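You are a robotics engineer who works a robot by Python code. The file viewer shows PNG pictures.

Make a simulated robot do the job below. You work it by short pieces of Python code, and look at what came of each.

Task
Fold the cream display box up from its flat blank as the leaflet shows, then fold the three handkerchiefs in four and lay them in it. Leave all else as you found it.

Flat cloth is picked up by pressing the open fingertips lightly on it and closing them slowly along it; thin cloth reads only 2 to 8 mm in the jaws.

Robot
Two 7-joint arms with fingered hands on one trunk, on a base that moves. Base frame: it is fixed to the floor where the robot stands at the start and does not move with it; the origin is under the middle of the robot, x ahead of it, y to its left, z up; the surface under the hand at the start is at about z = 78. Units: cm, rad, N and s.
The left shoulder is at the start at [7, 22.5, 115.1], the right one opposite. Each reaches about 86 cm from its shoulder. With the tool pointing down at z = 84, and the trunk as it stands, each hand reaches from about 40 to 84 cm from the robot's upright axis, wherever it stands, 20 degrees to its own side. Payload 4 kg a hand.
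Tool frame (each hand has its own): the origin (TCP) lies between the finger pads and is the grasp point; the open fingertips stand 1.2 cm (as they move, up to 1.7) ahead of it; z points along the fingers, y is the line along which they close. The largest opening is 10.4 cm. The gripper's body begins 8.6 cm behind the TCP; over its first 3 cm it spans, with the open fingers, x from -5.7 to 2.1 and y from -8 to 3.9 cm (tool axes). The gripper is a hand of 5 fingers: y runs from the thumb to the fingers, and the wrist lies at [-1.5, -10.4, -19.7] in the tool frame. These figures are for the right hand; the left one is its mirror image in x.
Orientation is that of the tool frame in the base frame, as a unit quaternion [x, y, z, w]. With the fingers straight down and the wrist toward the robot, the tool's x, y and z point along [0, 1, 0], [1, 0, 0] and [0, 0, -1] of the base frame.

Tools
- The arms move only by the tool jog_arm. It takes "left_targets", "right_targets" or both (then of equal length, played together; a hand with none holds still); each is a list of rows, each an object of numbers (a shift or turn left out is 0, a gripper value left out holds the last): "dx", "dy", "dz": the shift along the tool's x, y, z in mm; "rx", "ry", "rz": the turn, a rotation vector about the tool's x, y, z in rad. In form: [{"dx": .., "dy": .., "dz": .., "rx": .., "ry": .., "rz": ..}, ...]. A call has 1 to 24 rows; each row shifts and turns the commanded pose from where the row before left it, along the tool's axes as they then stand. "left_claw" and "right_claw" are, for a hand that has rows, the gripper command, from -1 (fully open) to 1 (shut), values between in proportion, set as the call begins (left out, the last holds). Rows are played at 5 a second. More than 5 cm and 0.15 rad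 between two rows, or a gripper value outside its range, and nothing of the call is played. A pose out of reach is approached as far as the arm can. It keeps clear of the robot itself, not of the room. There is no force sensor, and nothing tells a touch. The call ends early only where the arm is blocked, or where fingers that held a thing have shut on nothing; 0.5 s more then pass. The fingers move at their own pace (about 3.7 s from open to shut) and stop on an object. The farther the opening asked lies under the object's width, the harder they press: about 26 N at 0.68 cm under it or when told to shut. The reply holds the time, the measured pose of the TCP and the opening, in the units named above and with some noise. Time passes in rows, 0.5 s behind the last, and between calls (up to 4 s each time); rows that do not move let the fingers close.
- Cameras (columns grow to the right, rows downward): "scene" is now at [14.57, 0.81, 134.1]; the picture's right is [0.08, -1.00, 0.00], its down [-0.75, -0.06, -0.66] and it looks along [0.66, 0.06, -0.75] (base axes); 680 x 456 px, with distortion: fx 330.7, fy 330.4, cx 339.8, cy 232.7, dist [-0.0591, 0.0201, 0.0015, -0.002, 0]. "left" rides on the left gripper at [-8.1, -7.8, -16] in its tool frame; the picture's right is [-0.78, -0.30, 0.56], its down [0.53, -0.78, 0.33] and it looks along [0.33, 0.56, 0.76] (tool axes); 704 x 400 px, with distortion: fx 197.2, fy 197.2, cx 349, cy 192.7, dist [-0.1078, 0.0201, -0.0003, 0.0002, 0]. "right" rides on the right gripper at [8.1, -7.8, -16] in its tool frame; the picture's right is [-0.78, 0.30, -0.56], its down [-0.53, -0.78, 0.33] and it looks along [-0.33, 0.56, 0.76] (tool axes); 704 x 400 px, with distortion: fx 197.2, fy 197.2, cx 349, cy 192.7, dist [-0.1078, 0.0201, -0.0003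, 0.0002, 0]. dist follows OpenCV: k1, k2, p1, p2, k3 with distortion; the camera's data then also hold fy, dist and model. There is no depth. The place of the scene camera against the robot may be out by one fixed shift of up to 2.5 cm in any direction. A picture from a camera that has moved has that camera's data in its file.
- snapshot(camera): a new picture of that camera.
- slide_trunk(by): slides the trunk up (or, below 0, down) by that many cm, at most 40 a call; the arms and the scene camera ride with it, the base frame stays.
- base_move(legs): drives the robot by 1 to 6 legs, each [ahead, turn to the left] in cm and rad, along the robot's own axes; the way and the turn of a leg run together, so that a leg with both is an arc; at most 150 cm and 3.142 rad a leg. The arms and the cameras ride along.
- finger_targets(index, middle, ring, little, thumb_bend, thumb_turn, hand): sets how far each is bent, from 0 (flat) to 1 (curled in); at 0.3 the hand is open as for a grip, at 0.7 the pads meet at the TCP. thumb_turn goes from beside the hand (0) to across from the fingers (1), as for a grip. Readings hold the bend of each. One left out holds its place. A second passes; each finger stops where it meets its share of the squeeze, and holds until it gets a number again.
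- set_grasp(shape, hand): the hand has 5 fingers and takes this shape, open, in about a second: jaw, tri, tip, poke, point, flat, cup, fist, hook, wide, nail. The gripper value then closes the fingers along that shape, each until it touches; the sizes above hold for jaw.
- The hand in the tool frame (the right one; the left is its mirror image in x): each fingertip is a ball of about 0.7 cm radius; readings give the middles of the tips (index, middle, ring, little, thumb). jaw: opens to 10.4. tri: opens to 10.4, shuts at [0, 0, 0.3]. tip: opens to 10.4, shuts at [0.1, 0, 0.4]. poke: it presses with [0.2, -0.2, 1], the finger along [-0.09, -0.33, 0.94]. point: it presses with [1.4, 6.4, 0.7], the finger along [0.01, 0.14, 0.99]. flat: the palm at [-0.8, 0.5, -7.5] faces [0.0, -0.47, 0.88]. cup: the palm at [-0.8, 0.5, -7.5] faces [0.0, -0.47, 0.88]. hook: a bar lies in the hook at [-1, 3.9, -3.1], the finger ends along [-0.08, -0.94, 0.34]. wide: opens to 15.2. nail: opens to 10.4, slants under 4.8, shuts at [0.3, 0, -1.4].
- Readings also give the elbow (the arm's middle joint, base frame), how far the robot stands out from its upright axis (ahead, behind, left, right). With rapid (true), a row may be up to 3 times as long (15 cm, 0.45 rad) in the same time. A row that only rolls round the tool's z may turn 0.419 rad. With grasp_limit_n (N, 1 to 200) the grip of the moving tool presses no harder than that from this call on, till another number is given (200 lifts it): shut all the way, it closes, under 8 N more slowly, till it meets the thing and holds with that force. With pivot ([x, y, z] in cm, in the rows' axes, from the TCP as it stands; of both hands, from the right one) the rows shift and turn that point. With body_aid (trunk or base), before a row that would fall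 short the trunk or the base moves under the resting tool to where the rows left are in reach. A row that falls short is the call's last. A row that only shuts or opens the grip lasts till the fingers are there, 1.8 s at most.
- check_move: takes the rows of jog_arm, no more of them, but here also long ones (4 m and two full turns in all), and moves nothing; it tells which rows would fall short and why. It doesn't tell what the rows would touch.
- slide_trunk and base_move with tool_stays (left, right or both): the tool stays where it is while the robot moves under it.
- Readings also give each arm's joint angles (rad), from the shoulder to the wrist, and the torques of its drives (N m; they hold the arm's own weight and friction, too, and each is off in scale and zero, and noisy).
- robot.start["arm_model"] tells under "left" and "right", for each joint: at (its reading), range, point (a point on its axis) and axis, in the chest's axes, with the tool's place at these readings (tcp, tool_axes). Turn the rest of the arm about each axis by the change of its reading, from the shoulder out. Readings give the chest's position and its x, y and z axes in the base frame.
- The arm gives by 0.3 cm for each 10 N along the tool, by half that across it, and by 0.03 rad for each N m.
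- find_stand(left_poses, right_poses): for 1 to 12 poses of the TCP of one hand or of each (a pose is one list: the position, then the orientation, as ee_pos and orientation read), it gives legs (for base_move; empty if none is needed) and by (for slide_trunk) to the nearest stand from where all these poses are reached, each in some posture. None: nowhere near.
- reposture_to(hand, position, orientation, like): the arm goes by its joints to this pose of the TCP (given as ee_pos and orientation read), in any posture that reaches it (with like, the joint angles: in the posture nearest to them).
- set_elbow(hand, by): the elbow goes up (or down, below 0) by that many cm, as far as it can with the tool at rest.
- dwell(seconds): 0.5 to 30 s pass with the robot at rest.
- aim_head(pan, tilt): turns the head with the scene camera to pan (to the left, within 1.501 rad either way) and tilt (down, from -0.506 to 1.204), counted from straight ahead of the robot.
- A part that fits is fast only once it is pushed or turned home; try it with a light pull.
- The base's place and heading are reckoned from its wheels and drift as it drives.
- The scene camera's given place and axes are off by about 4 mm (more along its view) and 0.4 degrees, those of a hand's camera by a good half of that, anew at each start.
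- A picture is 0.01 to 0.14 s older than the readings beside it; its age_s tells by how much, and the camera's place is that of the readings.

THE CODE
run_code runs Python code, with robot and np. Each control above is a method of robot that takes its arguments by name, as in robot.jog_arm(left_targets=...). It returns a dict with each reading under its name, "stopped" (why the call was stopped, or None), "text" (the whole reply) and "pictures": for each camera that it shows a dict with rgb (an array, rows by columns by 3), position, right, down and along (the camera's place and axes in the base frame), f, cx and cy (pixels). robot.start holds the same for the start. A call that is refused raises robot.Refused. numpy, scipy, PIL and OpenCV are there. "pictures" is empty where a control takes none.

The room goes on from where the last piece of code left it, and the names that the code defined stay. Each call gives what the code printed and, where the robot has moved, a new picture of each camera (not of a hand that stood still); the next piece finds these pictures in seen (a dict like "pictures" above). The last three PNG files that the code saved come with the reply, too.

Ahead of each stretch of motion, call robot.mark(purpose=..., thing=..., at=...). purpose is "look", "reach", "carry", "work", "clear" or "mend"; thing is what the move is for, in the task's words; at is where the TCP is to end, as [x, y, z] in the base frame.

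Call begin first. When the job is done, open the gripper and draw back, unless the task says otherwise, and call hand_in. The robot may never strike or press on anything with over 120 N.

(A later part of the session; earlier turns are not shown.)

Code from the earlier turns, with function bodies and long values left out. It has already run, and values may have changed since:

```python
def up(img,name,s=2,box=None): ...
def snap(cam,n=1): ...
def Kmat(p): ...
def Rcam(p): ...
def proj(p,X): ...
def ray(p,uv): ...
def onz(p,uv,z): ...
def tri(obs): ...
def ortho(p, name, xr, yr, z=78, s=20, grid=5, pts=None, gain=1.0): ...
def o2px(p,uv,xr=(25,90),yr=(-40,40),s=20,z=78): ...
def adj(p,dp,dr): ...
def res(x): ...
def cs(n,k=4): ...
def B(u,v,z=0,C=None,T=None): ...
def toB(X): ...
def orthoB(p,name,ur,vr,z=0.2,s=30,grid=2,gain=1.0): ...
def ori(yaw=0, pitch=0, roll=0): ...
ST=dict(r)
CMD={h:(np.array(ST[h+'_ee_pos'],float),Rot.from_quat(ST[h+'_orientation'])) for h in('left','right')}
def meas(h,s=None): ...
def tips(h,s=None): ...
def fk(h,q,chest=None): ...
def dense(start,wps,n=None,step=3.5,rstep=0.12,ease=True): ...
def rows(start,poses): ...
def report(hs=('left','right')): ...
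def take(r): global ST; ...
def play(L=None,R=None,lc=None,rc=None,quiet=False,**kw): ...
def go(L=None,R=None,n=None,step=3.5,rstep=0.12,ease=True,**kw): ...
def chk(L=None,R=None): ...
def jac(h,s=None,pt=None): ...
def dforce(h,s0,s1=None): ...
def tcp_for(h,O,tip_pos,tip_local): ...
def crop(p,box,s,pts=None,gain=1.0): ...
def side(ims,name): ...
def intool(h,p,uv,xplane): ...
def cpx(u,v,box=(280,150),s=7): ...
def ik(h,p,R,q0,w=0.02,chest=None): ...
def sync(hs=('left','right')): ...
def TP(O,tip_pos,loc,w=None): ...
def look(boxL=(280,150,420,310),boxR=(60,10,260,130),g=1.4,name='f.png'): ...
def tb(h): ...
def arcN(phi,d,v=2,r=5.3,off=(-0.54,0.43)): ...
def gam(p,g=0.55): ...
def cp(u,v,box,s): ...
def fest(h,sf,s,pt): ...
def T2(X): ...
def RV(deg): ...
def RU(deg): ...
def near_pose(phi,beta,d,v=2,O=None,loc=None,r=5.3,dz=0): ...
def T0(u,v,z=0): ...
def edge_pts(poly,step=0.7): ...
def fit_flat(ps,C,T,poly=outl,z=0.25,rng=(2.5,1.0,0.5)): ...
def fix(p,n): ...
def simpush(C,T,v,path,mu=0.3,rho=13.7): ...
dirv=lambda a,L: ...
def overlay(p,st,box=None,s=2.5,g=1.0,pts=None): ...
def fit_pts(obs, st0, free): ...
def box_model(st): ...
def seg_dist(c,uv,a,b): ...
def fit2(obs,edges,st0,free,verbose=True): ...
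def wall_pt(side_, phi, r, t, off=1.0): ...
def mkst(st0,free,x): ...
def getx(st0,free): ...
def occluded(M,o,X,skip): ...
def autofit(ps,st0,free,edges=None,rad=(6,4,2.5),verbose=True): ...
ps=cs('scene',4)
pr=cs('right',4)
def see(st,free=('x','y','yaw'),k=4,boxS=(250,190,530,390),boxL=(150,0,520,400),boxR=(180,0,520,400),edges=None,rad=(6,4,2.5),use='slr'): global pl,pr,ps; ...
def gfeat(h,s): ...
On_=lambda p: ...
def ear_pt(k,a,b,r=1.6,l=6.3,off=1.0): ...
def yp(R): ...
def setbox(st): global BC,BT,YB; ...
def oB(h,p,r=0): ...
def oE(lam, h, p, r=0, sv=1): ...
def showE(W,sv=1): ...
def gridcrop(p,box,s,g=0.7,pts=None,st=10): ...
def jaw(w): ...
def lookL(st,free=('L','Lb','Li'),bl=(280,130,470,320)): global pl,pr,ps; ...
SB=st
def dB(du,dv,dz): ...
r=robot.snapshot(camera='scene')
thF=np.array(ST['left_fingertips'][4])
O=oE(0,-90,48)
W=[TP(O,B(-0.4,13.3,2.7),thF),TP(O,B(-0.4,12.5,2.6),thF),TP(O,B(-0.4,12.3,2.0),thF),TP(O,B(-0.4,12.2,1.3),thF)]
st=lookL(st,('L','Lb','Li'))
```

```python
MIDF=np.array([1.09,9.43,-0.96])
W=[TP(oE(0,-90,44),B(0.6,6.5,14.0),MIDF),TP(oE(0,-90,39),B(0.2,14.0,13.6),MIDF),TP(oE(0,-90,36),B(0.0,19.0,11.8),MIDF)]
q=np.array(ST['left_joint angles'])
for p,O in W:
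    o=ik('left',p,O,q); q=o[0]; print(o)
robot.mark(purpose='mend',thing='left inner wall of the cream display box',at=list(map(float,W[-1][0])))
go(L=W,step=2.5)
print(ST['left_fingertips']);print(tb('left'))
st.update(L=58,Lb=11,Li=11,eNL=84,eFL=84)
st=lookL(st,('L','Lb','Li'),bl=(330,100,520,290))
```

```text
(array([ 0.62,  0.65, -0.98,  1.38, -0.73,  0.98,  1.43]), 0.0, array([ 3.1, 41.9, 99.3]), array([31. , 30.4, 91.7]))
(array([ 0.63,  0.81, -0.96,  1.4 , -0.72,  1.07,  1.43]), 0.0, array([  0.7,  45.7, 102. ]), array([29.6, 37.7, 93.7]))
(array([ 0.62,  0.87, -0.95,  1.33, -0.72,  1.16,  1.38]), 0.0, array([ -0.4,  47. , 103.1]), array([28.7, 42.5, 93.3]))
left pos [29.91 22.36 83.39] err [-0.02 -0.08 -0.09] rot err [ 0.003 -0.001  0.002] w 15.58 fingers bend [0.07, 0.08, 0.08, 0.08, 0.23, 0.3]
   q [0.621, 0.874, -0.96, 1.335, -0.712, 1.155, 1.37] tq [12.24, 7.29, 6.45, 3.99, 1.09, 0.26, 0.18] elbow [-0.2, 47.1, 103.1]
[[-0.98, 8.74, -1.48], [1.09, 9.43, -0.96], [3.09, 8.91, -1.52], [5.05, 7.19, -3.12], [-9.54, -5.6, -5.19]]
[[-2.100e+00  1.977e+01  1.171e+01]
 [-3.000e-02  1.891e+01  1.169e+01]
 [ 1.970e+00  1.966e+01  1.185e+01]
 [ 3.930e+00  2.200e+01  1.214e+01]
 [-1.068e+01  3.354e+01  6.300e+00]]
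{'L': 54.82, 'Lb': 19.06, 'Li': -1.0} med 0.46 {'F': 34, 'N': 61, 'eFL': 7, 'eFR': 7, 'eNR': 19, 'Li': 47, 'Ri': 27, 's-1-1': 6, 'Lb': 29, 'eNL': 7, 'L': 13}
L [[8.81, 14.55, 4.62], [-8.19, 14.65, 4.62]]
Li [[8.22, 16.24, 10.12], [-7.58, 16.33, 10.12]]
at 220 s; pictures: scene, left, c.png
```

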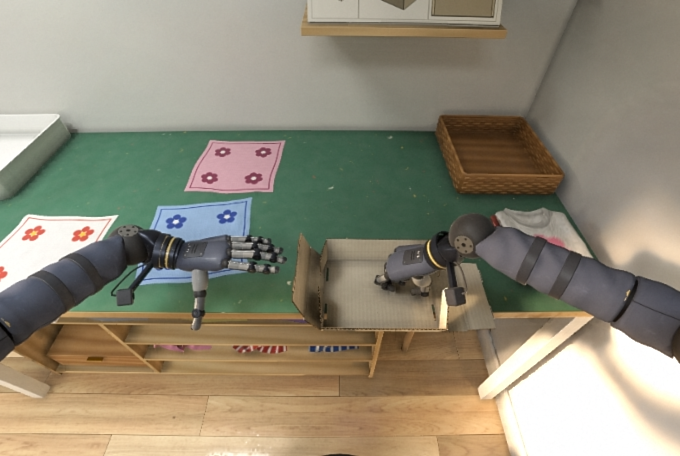

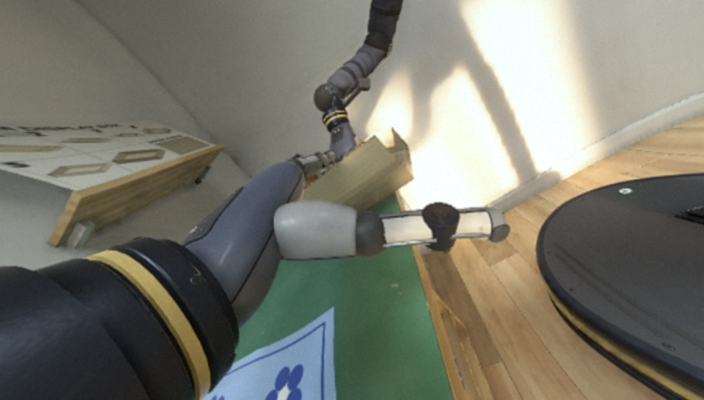

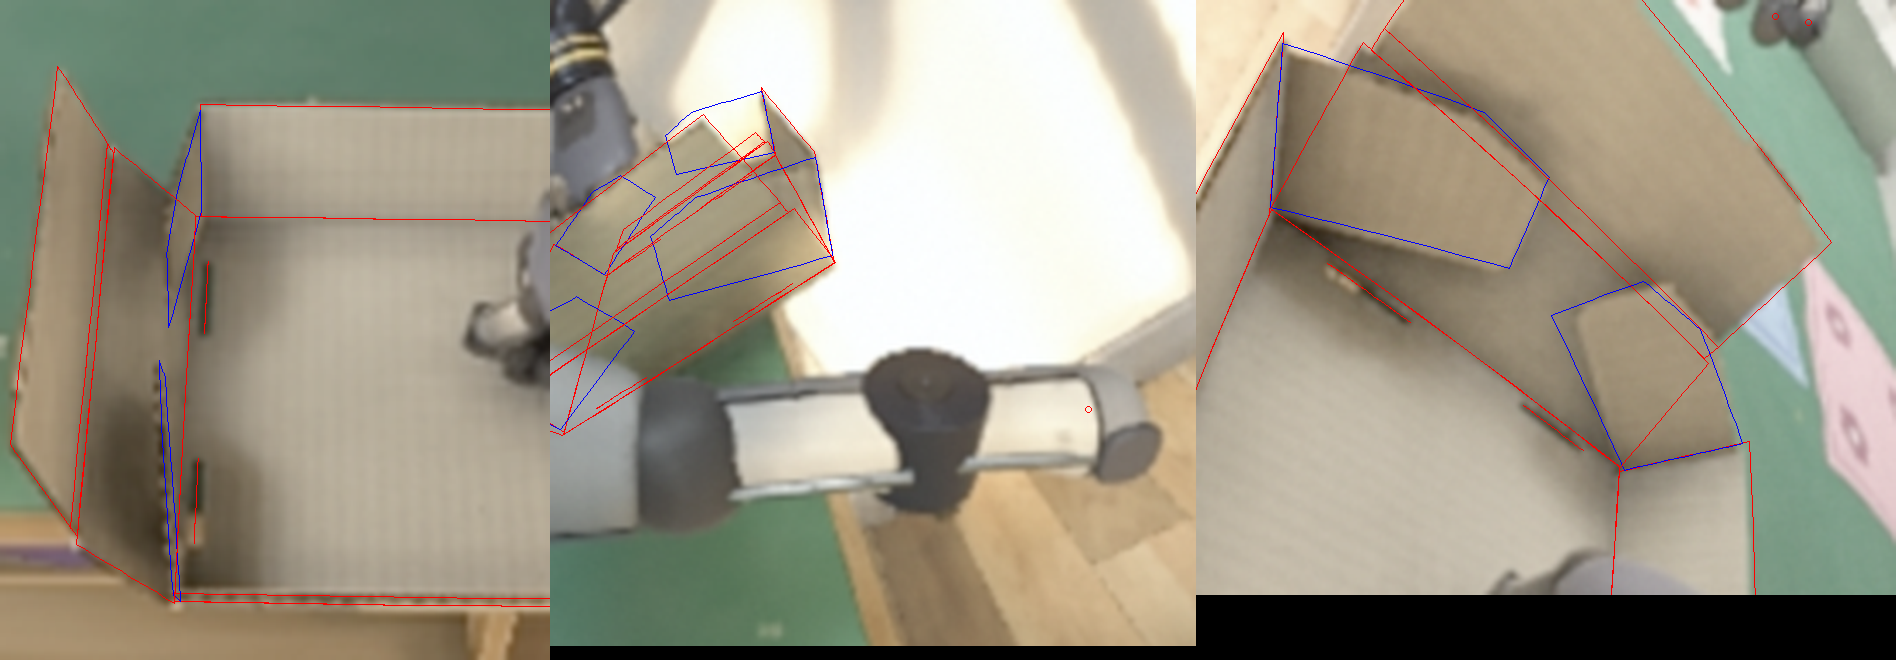

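```python
W=[TP(oE(0,-90,p),B(0.0,v,z),MIDF) for v,z,p in[(18.6,9.6,36),(16.5,9.1,36),(13,9.8,37),(9.5,9.9,38),(6.5,10.0,38),(4.4,9.8,36),(4.2,8.8,33),(4.3,7.9,30)]]
robot.mark(purpose='work',thing='left inner wall of the cream display box',at=list(map(float,W[-1][0])))
go(L=W,step=1.6)
print(ST['left_fingertips']);print(tb('left'))
st.update(L=92,Lb=36,Li=36,eNL=100,eFL=100)
st=lookL(st,('L','Lb','Li'),bl=(280,100,470,290))
side([gridcrop(ps,(250,205,380,340),6,pts=tips('left')),gridcrop(pr,(300,0,520,150),5,pts=tips('left'))],'d.png')
```

```text
left pos [31.87  8.27 80.58] err [ 0.04 -0.22  0.23] rot err [-0.001 -0.004 -0.002] w 16.09 fingers bend [0.04, 0.08, 0.08, 0.0, 0.18, 0.11]
   q [0.724, 0.658, -1.164, 1.433, -0.946, 0.827, 1.607] tq [11.56, 5.36, 4.98, 2.55, 0.11, 0.24, 0.1] elbow [5.1, 42.2, 100.8]
[[-1.0, 9.18, -1.87], [1.13, 9.5, -0.88], [3.09, 8.88, -1.62], [5.7, 7.54, -3.46], [-10.52, -4.68, -7.23]]
[[ -2.11   4.75   8.8 ]
 [  0.02   3.98   8.11]
 [  1.98   4.88   8.44]
 [  4.59   6.96   9.37]
 [-11.6   19.45   6.45]]
{'L': 90.19, 'Lb': 21.18, 'Li': 46.82} med 0.66 {'F': 32, 'N': 55, 'eFR': 7, 'eNL': 9, 'eNR': 23, 'Li': 23, 'Ri': 27, 's-1-1': 5, 'L': 5, 'Lb': 7}
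L [[8.79, 11.45, 5.6], [-8.21, 11.55, 5.6]]
Li [[8.16, 6.48, 8.1], [-7.64, 6.58, 8.1]]
at 224 s; pictures: scene, left, c.png, d.png
```

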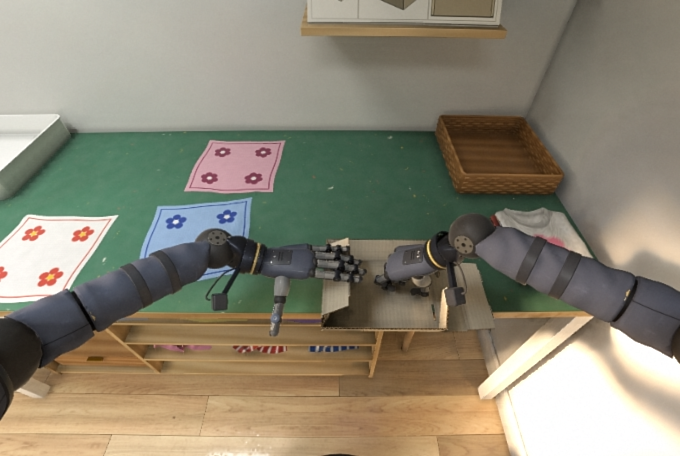

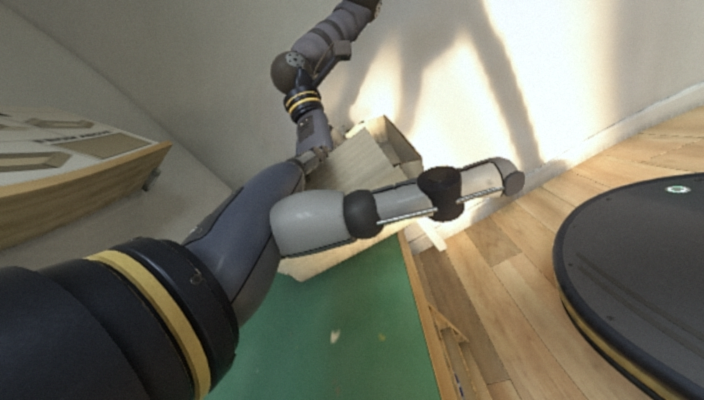

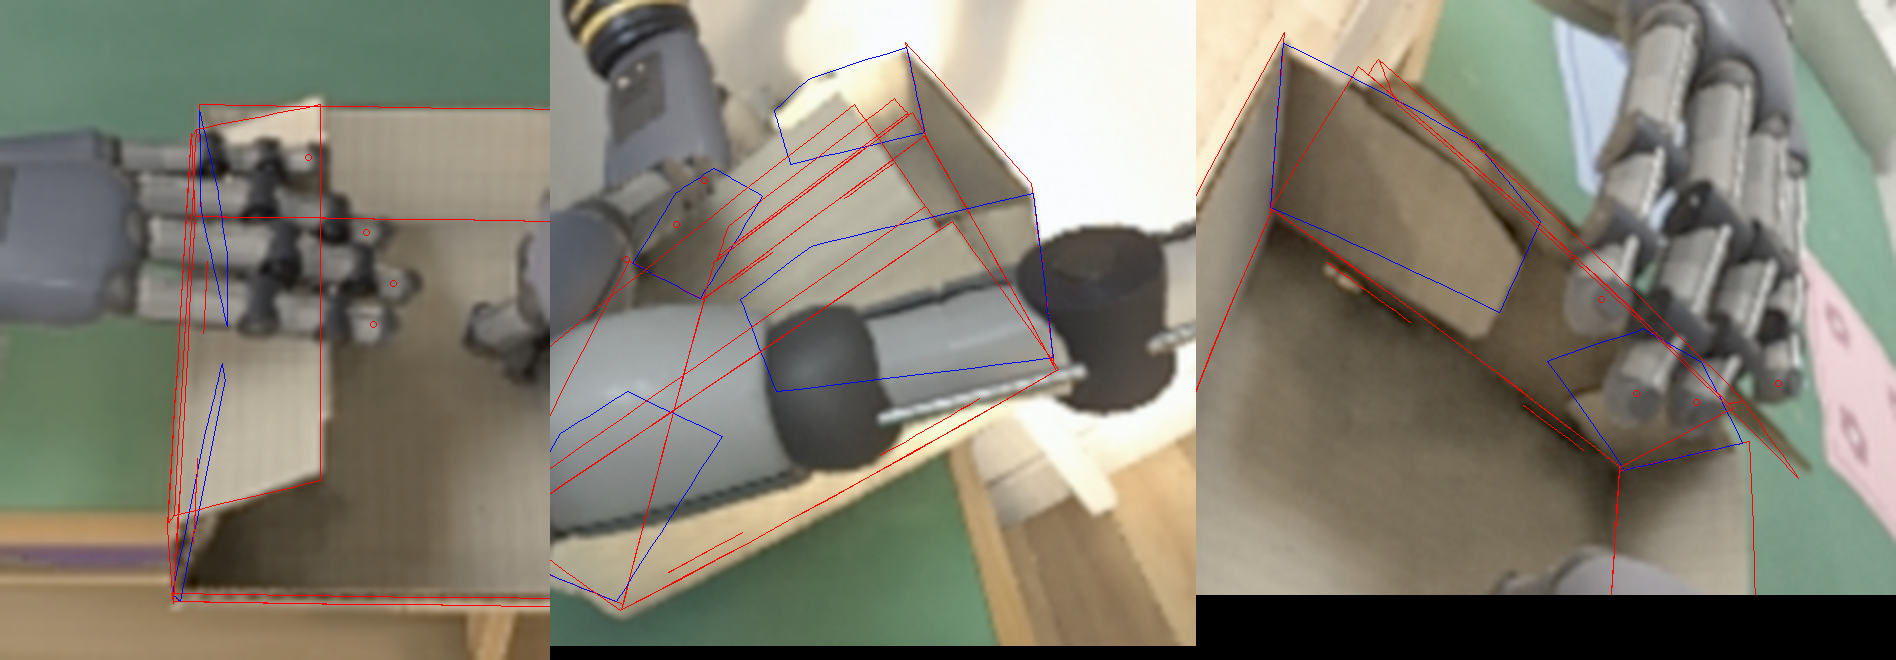

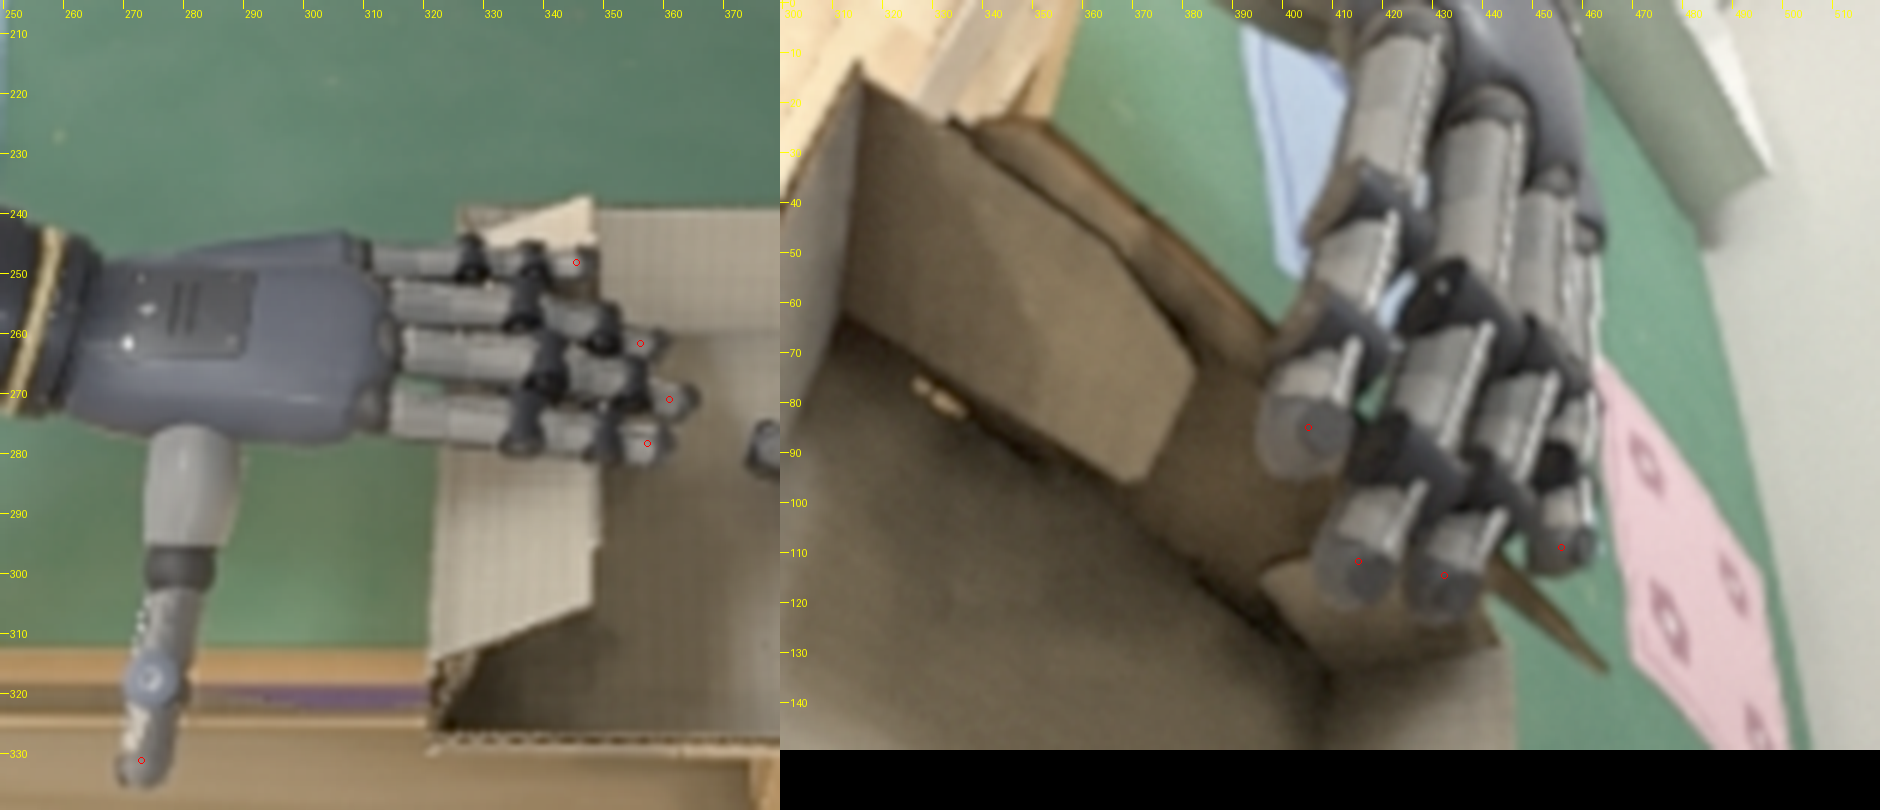

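```python
p,O=meas('left'); Cc=O.inv().apply(B(0,6.3,8.3)-p); print(Cc)
W=[TP(oE(0,-90,pt),B(0.0,v,z),Cc) for v,z,pt in[(6.6,7.0,27),(6.5,5.7,22),(6.7,4.5,14)]]
robot.mark(purpose='work',thing='left inner wall of the cream display box',at=list(map(float,W[-1][0])))
go(L=W,step=1.0)
print(ST['left_fingertips']);print(tb('left'))
st.update(L=90,Lb=52,Li=52,eNL=95,eFL=95,N=80,F=80)
st=lookL(st,('L','Lb','Li','N','F'),bl=(280,100,470,290))
side([gridcrop(ps,(250,205,380,340),6,pts=tips('left')),gridcrop(pr,(300,0,520,150),5,pts=tips('left'))],'d.png')
```

```text
[ 1.10501828  7.58719788 -2.21004736]
left pos [31.7   9.68 78.78] err [ 0.1  -0.34  0.26] rot err [-0.008 -0.006 -0.001] w 16.07 fingers bend [0.04, 0.08, 0.07, 0.0, 0.17, 0.11]
   q [0.88, 0.672, -1.353, 1.508, -1.243, 0.764, 1.943] tq [11.21, 5.66, 4.88, 1.78, -0.19, 0.3, 0.06] elbow [7.5, 42.9, 103.9]
[[-1.06, 9.14, -1.87], [1.13, 9.5, -0.88], [3.12, 9.01, -1.62], [5.74, 7.59, -3.71], [-10.52, -4.68, -7.23]]
[[ -2.15   4.8    4.88]
 [  0.05   4.2    4.02]
 [  2.03   4.86   4.62]
 [  4.65   6.75   6.3 ]
 [-11.6   19.54   6.55]]
{'L': 83.44, 'Lb': 75.17, 'Li': 27.42, 'N': 85.12, 'F': 90.85} med 0.43 {'F': 17, 'N': 66, 'eFR': 4, 'eNL': 6, 'eNR': 16, 'Li': 45, 'Ri': 26, 's-1-1': 6, 'L': 14, 'Lb': 14}
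L [[8.8, 12.08, 5.56], [-8.2, 12.18, 5.56]]
Li [[8.16, 6.41, 5.27], [-7.64, 6.5, 5.27]]
at 225 s; pictures: scene, left, c.png, d.png
```

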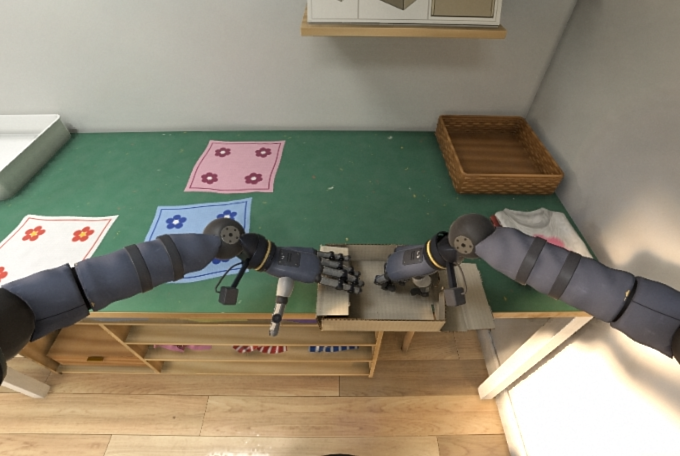

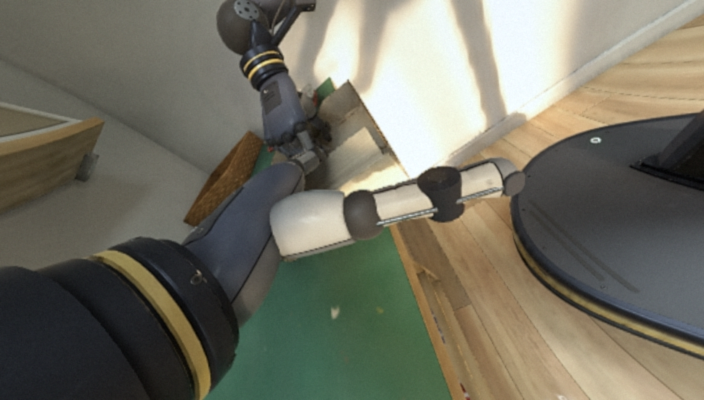

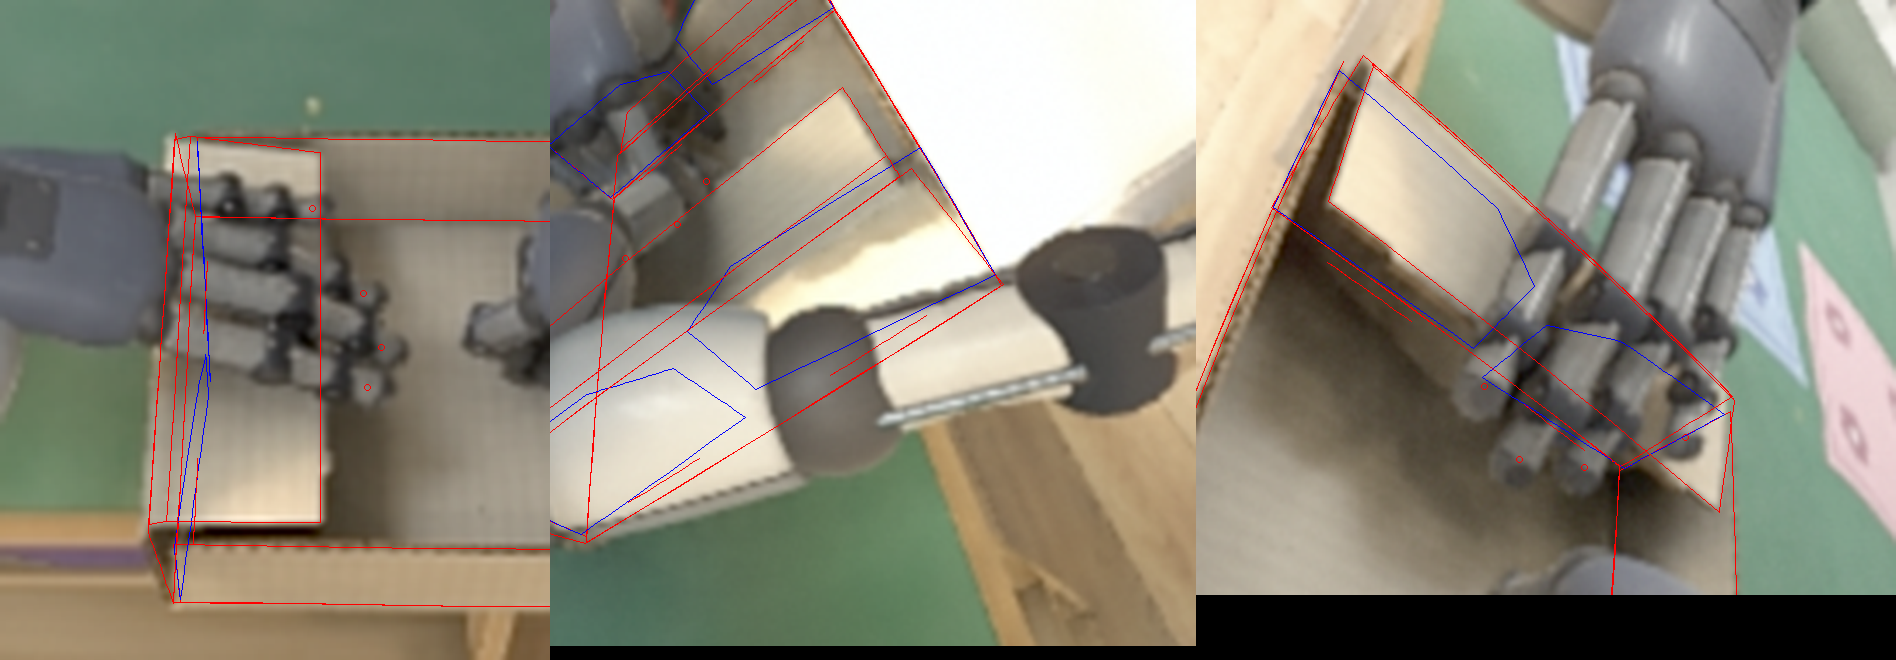

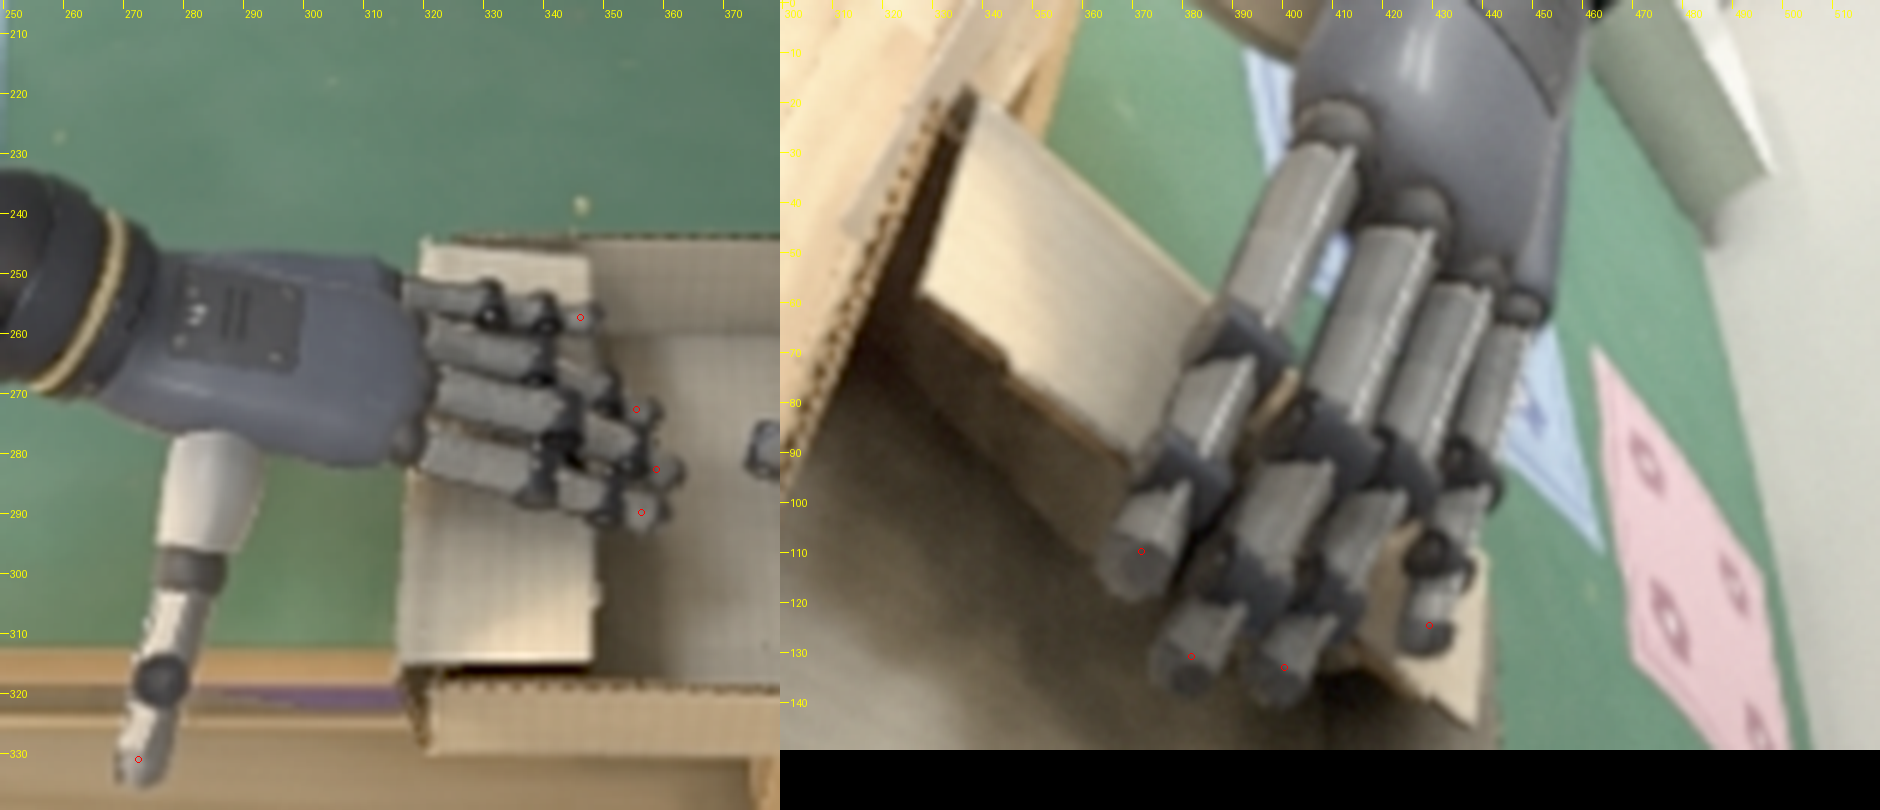

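```python
W=[TP(oE(0,-90,pt),B(0.0,v,z),Cc) for v,z,pt in[(6.9,3.5,6),(7.4,2.7,-2)]]
for p,O in W: print(toB(p+O.apply(MIDF)).round(1))
robot.mark(purpose='work',thing='left inner wall of the cream display box',at=list(map(float,W[-1][0])))
go(L=W,step=0.8,rstep=0.07)
print(ST['left_fingertips']);print(tb('left'))
st.update(L=80,Lb=65,Li=65,eNL=90,eFL=90)
st=lookL(st,('L','Lb','Li','N','F'),bl=(280,100,470,290))
side([gridcrop(ps,(250,205,380,340),6,pts=tips('left')),gridcrop(pr,(300,0,520,150),5,pts=tips('left'))],'d.png')
```

```text
[-0.   4.9  2.4]
[-0.   5.6  1.4]
left pos [31.61 10.7  79.63] err [ 0.21 -0.84  0.87] rot err [-0.032 -0.014 -0.005] w 16.15 fingers bend [0.03, 0.09, 0.07, 0.0, 0.17, 0.11]
   q [1.059, 0.646, -1.513, 1.588, -1.522, 0.827, 2.311] tq [9.08, 7.87, 0.74, -2.57, -1.44, 2.27, 0.12] elbow [10.6, 42.5, 107.4]
[[-1.05, 9.34, -2.02], [1.16, 9.45, -0.92], [3.16, 8.97, -1.57], [6.16, 7.52, -3.73], [-10.52, -4.68, -7.23]]
[[ -2.12   4.86   3.63]
 [  0.1    4.74   2.55]
 [  2.09   5.21   3.22]
 [  5.08   6.65   5.41]
 [-11.58  18.92   8.76]]
{'L': 79.01, 'Lb': 88.2, 'Li': 27.09, 'N': 88.21, 'F': 95.67} med 0.45 {'F': 17, 'N': 68, 'eFR': 5, 'eNL': 2, 'eNR': 21, 'Li': 31, 'Ri': 28, 's-1-1': 8, 'L': 13, 'Lb': 15}
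L [[8.8, 12.49, 5.5], [-8.2, 12.59, 5.5]]
Li [[8.16, 6.91, 4.39], [-7.63, 7.01, 4.39]]
at 227 s; pictures: scene, left, c.png, d.png
```

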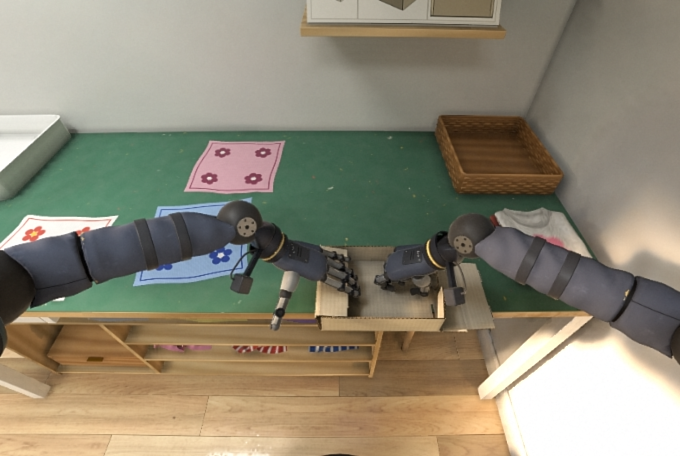

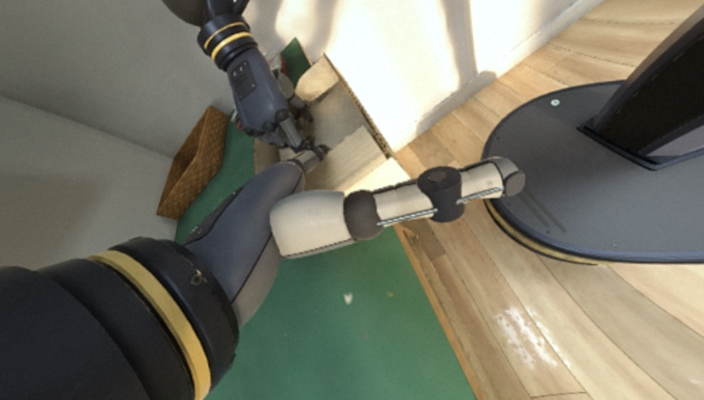

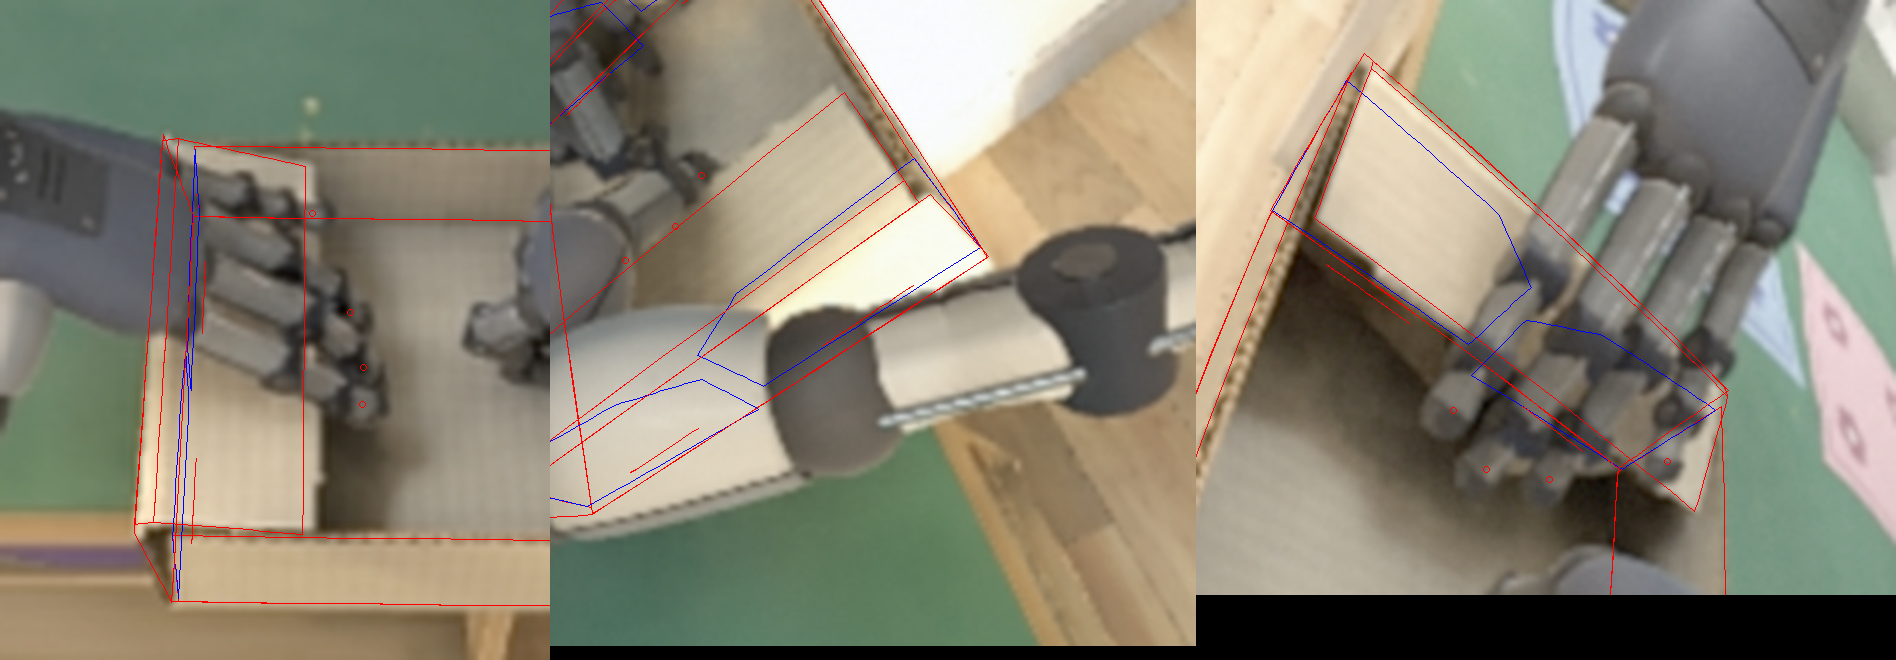

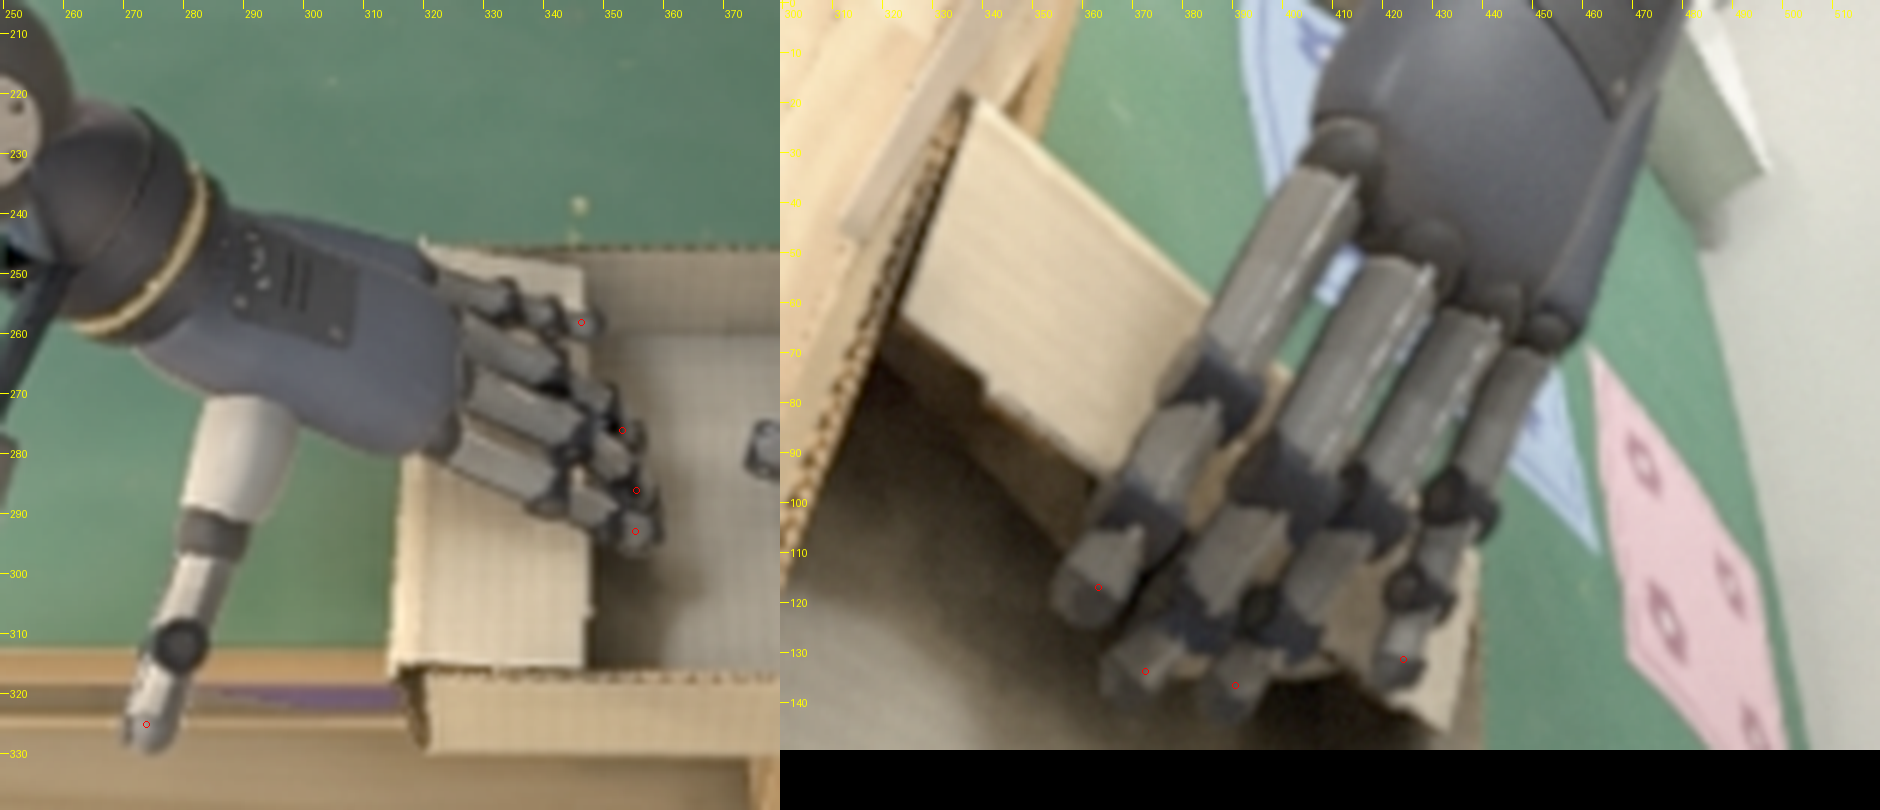

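```python
SB=st
ps8=cs('scene',12);pr8=cs('right',12);pl8=cs('left',12)
side([gridcrop(pr8,(300,5,400,105),9,g=0.45),gridcrop(pr8,(380,70,470,170),9,g=0.5)],'c.png')
side([gridcrop(ps8,(305,235,360,335),9,g=0.8),gridcrop(pl8,(320,110,430,210),9,g=1.0)],'d.png')
```

```text
at 227 s; pictures: c.png, d.png
```

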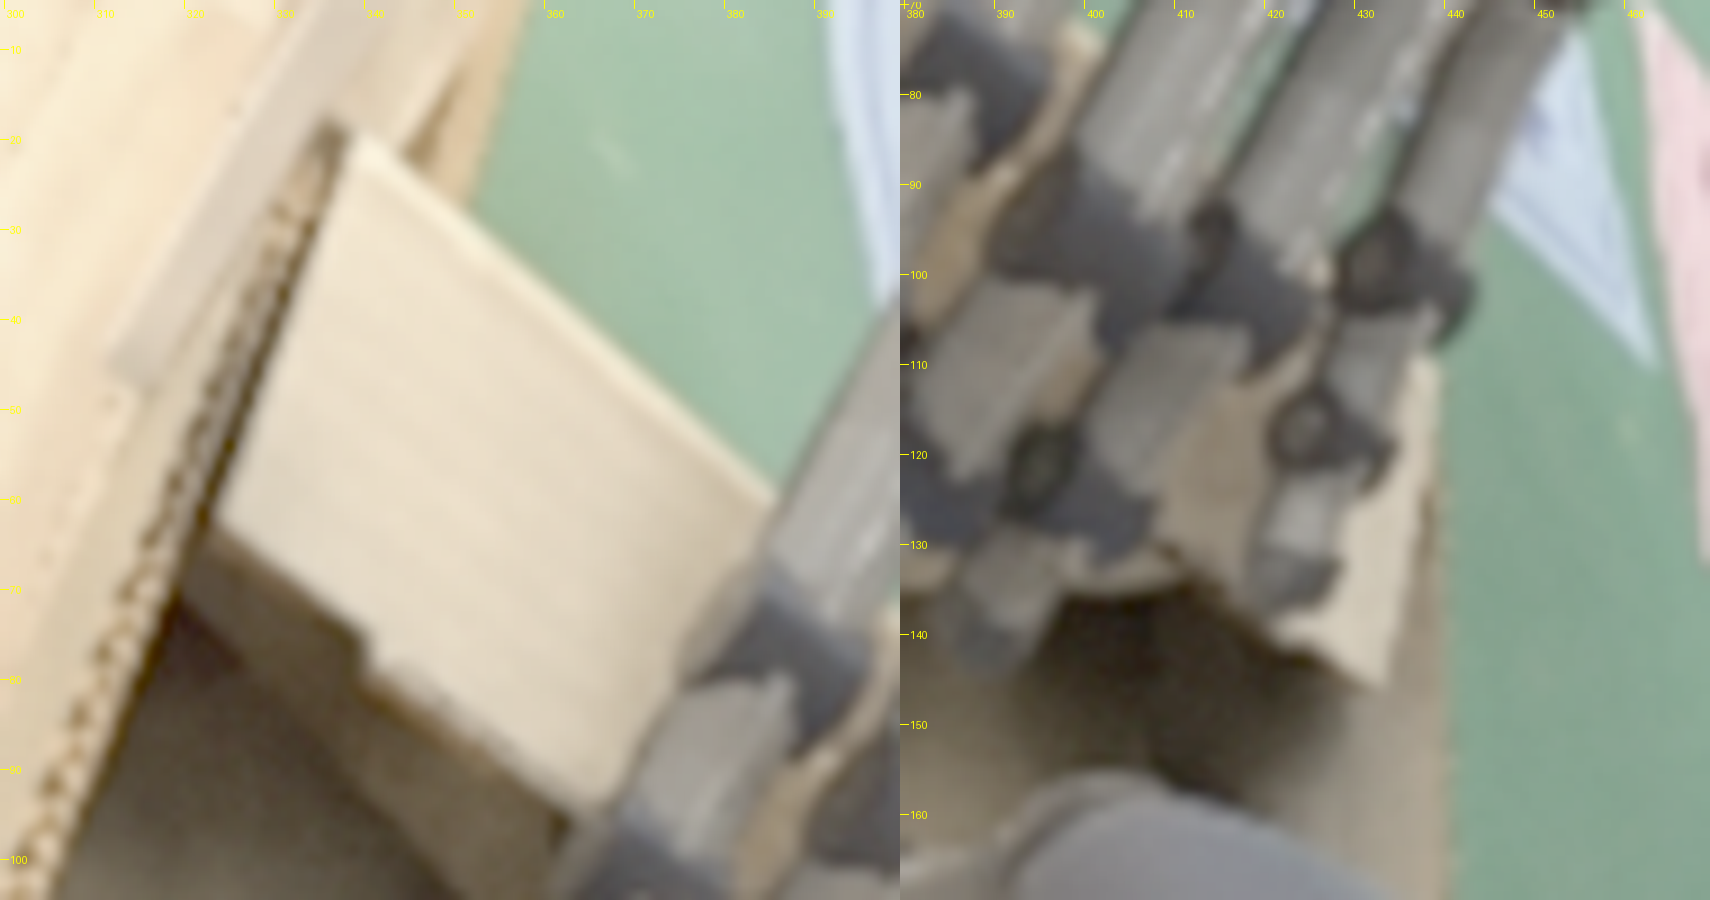

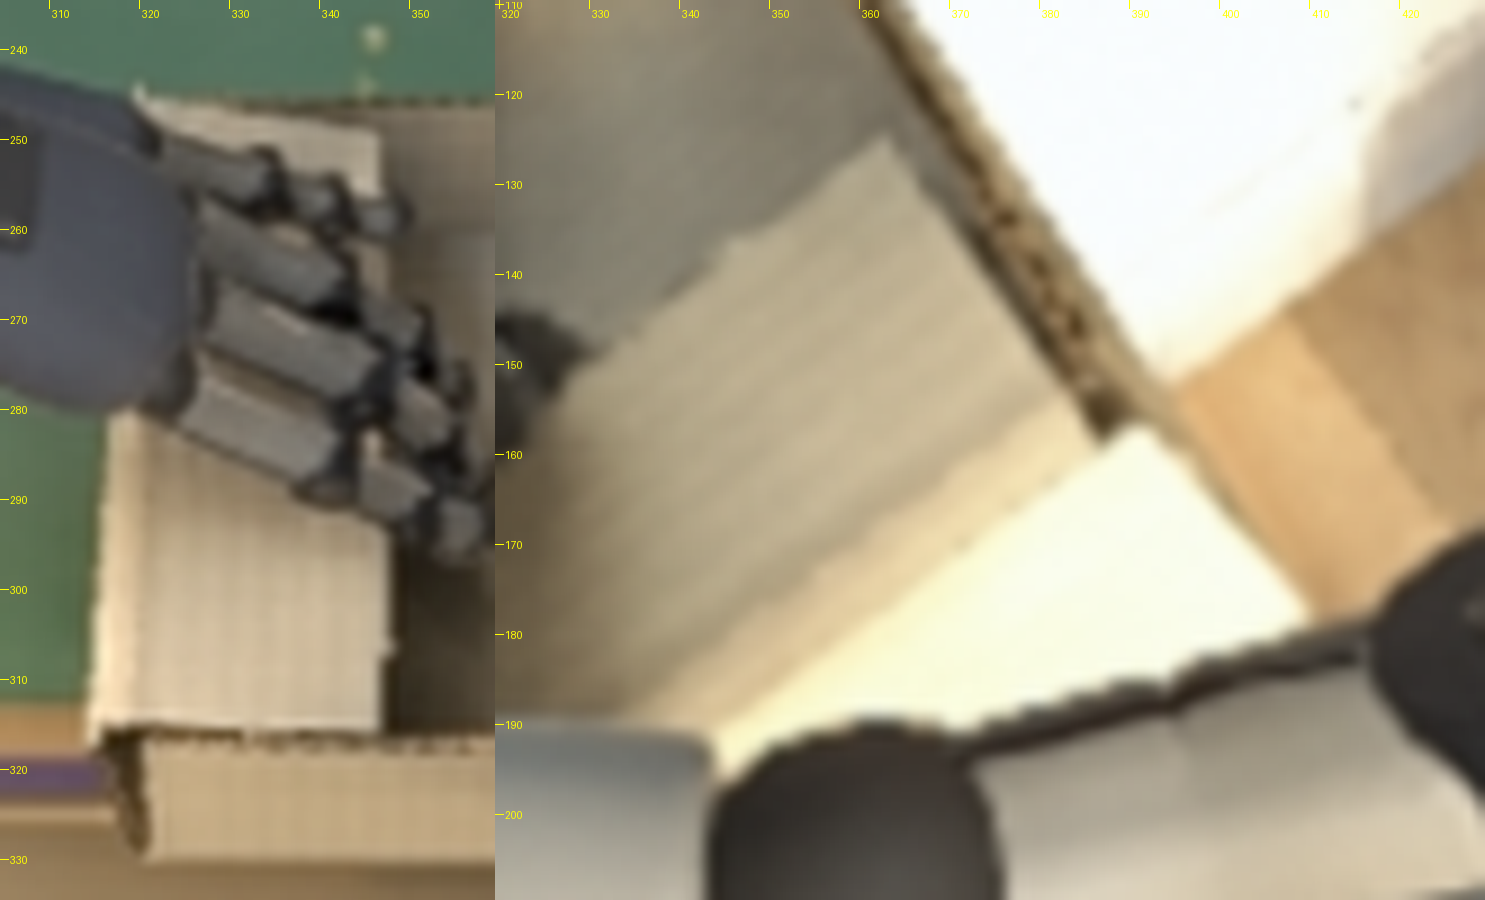

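```python
for nm,uv in [('NL a',(327,79)),('NL b',(351,103)),('FL a',(398,135.5)),('FL b',(411,134)),('FL c',(383,135))]:
    for z in (78.4,78.8): print(nm,z,toB(onz(pr8,uv,z)[0] if np.ndim(onz(pr8,uv,z))>1 else onz(pr8,uv,z)).round(2))
st=dict(SB);st.update(eNL=112,eFL=108,N=90,F=91)
side([overlay(pr8,st,(300,5,470,170),6,0.45)],'c.png')
```

```text
NL a 78.4 [-5.78 10.24  0.4 ]
NL a 78.8 [-5.89  9.75  0.8 ]
NL b 78.4 [-2.14  9.18  0.4 ]
NL b 78.8 [-2.34  8.72  0.8 ]
FL a 78.4 [6.06 9.28 0.4 ]
FL a 78.8 [5.66 8.82 0.8 ]
FL b 78.4 [ 8.78 11.23  0.4 ]
FL b 78.8 [ 8.3  10.73  0.8 ]
FL c 78.4 [3.35 7.7  0.4 ]
FL c 78.8 [3.02 7.29 0.8 ]
at 227 s; pictures: c.png
```

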